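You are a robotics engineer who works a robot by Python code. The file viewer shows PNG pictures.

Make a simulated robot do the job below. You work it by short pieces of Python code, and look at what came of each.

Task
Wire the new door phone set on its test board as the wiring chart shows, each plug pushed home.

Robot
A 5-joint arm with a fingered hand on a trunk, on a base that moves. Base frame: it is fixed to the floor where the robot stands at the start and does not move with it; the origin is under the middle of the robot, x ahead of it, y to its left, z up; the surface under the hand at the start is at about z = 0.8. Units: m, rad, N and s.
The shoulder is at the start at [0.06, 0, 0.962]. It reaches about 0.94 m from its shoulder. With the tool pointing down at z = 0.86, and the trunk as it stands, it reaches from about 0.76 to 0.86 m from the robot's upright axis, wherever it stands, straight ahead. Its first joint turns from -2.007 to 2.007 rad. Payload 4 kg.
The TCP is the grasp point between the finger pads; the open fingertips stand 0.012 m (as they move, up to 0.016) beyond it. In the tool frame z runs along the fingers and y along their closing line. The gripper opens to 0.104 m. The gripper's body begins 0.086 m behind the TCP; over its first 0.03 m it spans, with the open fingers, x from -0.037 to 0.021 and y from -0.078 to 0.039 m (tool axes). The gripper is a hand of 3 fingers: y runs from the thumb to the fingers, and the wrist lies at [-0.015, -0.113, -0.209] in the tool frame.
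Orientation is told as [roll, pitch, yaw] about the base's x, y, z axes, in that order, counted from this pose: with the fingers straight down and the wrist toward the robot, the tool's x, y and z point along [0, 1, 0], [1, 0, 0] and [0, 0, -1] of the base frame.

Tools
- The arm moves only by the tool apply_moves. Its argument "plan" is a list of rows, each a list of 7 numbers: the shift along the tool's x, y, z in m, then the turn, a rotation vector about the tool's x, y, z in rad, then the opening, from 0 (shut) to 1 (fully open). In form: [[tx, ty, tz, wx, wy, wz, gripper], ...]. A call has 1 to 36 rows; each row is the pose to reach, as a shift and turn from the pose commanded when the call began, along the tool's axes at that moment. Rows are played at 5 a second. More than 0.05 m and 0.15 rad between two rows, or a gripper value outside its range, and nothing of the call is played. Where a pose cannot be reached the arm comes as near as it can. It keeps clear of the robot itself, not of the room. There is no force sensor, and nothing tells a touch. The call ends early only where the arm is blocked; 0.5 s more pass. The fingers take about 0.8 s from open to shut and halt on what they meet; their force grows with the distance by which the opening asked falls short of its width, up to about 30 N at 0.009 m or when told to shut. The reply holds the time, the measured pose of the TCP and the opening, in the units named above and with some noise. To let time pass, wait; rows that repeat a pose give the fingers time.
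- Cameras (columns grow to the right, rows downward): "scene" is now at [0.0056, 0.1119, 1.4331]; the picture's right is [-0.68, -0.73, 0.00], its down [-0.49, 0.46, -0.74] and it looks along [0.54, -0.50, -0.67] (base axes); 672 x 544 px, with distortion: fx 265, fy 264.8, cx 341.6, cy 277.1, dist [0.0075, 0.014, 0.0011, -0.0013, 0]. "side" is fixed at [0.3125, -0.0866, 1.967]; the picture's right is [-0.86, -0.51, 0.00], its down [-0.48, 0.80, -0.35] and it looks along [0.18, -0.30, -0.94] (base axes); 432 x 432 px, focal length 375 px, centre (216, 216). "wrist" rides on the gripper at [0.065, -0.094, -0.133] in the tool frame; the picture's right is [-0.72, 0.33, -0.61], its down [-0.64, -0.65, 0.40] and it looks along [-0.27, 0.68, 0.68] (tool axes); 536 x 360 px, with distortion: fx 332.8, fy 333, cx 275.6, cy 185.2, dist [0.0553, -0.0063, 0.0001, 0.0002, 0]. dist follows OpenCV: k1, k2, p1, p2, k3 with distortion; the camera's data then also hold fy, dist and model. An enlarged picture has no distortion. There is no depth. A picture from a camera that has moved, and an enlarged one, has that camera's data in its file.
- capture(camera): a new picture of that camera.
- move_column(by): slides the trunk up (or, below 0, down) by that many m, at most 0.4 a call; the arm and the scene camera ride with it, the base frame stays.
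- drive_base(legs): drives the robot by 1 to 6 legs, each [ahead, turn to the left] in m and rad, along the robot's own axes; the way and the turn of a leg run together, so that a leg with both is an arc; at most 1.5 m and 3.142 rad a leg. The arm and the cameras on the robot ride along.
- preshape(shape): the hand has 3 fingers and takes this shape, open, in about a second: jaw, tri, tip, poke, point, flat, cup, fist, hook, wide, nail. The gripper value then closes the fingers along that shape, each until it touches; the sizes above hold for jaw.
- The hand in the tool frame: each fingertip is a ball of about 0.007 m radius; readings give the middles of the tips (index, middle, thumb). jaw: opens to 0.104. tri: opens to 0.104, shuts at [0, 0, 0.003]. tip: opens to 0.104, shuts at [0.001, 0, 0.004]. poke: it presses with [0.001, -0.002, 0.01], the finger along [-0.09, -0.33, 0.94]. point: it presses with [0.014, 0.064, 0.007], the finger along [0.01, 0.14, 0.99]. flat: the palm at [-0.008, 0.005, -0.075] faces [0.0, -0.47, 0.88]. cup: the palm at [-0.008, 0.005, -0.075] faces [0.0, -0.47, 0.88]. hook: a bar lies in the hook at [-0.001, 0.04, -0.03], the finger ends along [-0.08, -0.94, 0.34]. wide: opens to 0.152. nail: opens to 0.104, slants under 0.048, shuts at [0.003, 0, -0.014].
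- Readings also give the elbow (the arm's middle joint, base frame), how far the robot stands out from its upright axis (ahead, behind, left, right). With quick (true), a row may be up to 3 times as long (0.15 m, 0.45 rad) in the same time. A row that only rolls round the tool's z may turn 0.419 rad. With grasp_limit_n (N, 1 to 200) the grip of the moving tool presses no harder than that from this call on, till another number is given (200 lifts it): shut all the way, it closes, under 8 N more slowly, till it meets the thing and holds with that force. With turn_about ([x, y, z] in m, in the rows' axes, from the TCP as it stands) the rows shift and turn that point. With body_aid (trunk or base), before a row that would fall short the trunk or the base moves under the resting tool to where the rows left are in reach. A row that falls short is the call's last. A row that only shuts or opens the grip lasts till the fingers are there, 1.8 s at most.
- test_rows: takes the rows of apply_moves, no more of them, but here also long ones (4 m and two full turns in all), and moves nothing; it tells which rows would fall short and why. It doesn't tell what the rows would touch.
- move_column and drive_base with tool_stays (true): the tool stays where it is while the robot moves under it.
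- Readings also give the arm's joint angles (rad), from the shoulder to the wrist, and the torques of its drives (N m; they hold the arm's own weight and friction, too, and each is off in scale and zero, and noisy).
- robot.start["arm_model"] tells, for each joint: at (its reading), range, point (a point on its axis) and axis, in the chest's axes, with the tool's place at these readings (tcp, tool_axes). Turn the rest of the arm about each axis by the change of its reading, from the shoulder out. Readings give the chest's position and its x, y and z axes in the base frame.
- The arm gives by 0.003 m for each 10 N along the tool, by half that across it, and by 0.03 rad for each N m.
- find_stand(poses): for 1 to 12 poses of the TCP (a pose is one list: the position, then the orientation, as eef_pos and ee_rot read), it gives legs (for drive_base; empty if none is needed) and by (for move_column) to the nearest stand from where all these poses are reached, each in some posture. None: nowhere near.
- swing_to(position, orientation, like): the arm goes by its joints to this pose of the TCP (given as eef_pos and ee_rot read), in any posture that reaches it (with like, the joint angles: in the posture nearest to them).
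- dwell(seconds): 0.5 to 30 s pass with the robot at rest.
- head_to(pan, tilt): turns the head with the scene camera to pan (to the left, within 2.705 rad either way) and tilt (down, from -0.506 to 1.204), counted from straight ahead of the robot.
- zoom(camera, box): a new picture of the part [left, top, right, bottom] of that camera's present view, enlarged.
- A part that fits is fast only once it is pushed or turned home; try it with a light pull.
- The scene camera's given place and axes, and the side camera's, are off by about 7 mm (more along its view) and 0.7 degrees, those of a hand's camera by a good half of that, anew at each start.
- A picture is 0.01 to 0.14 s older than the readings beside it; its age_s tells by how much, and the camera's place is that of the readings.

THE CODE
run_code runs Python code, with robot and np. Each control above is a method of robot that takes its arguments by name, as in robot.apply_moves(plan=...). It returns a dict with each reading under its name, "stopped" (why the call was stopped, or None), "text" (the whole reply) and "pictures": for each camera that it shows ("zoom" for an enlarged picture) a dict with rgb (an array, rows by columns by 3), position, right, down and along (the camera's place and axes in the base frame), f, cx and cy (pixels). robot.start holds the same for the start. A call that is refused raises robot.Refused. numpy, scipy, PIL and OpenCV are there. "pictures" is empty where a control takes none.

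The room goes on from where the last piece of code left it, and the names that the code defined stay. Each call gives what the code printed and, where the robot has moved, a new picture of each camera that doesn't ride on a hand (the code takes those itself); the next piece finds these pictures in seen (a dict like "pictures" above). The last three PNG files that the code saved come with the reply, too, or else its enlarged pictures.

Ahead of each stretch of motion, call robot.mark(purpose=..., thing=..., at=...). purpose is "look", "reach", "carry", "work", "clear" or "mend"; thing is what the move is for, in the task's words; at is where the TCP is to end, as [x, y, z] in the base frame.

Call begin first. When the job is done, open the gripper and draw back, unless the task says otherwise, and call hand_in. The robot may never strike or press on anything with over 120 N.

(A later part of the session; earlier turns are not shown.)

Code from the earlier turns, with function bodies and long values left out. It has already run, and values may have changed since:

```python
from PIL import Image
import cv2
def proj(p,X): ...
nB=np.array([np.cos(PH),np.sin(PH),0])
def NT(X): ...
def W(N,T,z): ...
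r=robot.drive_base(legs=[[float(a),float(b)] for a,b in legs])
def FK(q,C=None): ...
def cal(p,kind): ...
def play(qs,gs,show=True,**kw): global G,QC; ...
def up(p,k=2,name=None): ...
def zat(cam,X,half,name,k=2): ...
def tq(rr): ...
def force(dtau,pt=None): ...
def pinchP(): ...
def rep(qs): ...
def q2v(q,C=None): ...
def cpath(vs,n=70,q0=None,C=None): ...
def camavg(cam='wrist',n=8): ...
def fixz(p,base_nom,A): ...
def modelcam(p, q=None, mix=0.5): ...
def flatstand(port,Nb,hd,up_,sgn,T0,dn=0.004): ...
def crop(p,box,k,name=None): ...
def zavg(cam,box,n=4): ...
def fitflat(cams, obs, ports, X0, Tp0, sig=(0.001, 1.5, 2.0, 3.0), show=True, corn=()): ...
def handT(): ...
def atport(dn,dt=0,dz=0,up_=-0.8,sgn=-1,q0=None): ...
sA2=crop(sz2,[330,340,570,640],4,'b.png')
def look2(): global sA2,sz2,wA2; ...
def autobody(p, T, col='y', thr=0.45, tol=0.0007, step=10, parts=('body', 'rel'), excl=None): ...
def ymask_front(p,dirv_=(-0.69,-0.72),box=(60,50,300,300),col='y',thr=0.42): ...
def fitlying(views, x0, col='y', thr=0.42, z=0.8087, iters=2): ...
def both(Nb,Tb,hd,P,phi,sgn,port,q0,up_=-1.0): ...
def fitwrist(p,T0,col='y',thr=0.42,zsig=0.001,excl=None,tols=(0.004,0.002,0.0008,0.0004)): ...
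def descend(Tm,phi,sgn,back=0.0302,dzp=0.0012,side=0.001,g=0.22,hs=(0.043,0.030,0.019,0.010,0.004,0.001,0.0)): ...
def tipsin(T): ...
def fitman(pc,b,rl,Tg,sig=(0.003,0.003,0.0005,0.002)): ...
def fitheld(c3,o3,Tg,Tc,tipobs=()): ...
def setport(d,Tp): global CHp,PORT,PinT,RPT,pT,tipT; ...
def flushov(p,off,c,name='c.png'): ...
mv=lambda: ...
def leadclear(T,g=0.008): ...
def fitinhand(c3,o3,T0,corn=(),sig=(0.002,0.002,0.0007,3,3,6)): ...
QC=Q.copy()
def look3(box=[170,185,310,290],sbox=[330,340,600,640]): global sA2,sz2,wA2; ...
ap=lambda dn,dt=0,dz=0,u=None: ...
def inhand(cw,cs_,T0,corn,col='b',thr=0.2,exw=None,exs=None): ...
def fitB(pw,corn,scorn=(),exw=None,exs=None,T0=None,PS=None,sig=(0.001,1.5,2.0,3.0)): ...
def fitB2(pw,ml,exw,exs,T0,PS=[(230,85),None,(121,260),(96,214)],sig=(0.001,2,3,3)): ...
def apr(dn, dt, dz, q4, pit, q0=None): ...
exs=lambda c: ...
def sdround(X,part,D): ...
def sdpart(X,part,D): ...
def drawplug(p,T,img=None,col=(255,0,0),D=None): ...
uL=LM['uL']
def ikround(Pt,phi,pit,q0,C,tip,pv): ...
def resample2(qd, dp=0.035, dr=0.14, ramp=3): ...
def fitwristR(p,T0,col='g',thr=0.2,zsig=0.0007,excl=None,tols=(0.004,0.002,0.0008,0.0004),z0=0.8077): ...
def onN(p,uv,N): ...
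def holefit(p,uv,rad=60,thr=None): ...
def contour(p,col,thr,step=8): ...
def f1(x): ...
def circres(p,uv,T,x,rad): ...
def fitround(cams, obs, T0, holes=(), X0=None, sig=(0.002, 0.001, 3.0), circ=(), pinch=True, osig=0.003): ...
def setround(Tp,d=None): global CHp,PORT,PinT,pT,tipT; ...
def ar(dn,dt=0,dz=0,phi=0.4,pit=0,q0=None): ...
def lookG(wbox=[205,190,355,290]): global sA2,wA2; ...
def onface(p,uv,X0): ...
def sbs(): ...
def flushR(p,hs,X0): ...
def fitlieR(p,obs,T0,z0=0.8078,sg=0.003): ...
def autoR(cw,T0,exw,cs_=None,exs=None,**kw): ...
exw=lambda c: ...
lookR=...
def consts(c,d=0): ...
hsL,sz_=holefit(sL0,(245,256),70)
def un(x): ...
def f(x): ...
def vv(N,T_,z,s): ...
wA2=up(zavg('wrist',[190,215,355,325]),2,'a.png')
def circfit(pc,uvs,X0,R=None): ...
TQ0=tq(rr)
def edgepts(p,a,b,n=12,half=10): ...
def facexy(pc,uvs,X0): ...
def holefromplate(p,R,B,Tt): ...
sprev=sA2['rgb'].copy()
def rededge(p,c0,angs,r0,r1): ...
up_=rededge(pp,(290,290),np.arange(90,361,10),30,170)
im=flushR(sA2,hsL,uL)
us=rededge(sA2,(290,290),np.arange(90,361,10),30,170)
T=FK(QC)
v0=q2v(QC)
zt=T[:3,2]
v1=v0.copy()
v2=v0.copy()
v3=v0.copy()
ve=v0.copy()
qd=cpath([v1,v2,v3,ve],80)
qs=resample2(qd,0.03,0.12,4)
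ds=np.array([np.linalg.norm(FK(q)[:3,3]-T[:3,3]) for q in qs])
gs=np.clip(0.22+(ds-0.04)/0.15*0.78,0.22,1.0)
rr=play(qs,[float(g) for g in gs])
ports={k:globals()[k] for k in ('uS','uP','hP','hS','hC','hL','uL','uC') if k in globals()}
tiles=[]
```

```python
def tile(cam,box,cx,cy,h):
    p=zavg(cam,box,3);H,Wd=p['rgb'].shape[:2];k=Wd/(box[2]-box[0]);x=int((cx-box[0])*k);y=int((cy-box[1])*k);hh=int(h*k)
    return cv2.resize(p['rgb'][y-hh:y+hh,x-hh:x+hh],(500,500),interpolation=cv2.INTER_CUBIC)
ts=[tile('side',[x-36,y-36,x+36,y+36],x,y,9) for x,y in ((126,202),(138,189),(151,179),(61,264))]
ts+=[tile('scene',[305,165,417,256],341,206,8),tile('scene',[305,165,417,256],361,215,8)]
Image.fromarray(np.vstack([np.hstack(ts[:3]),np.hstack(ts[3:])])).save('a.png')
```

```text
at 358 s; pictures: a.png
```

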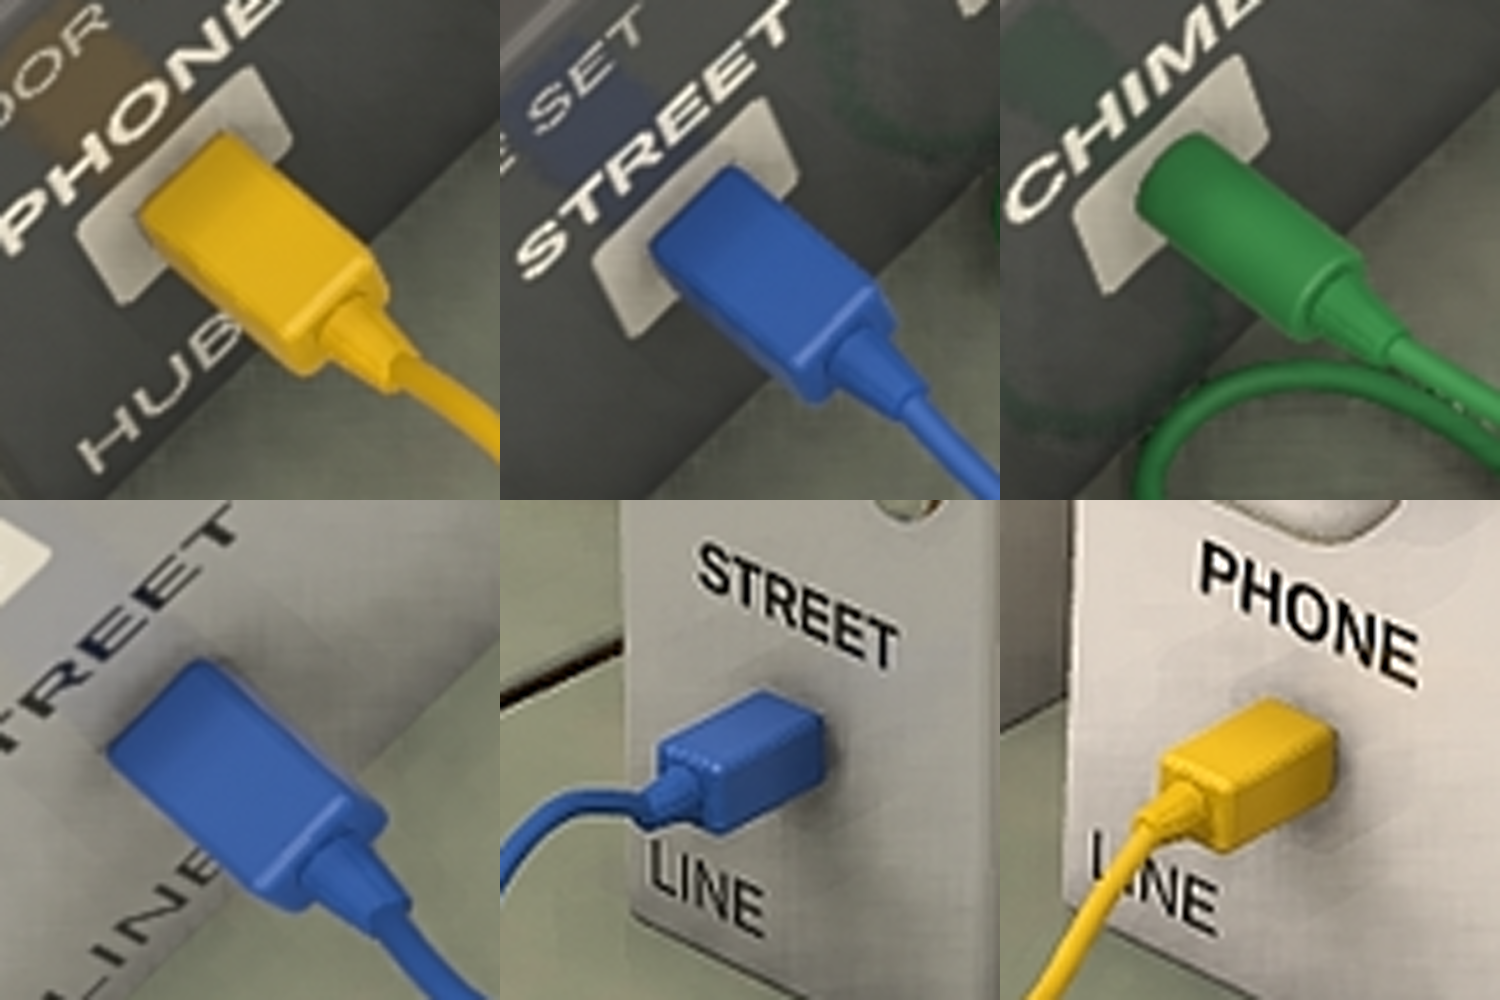

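Request:
hand_in()

```text
Handed in.
```

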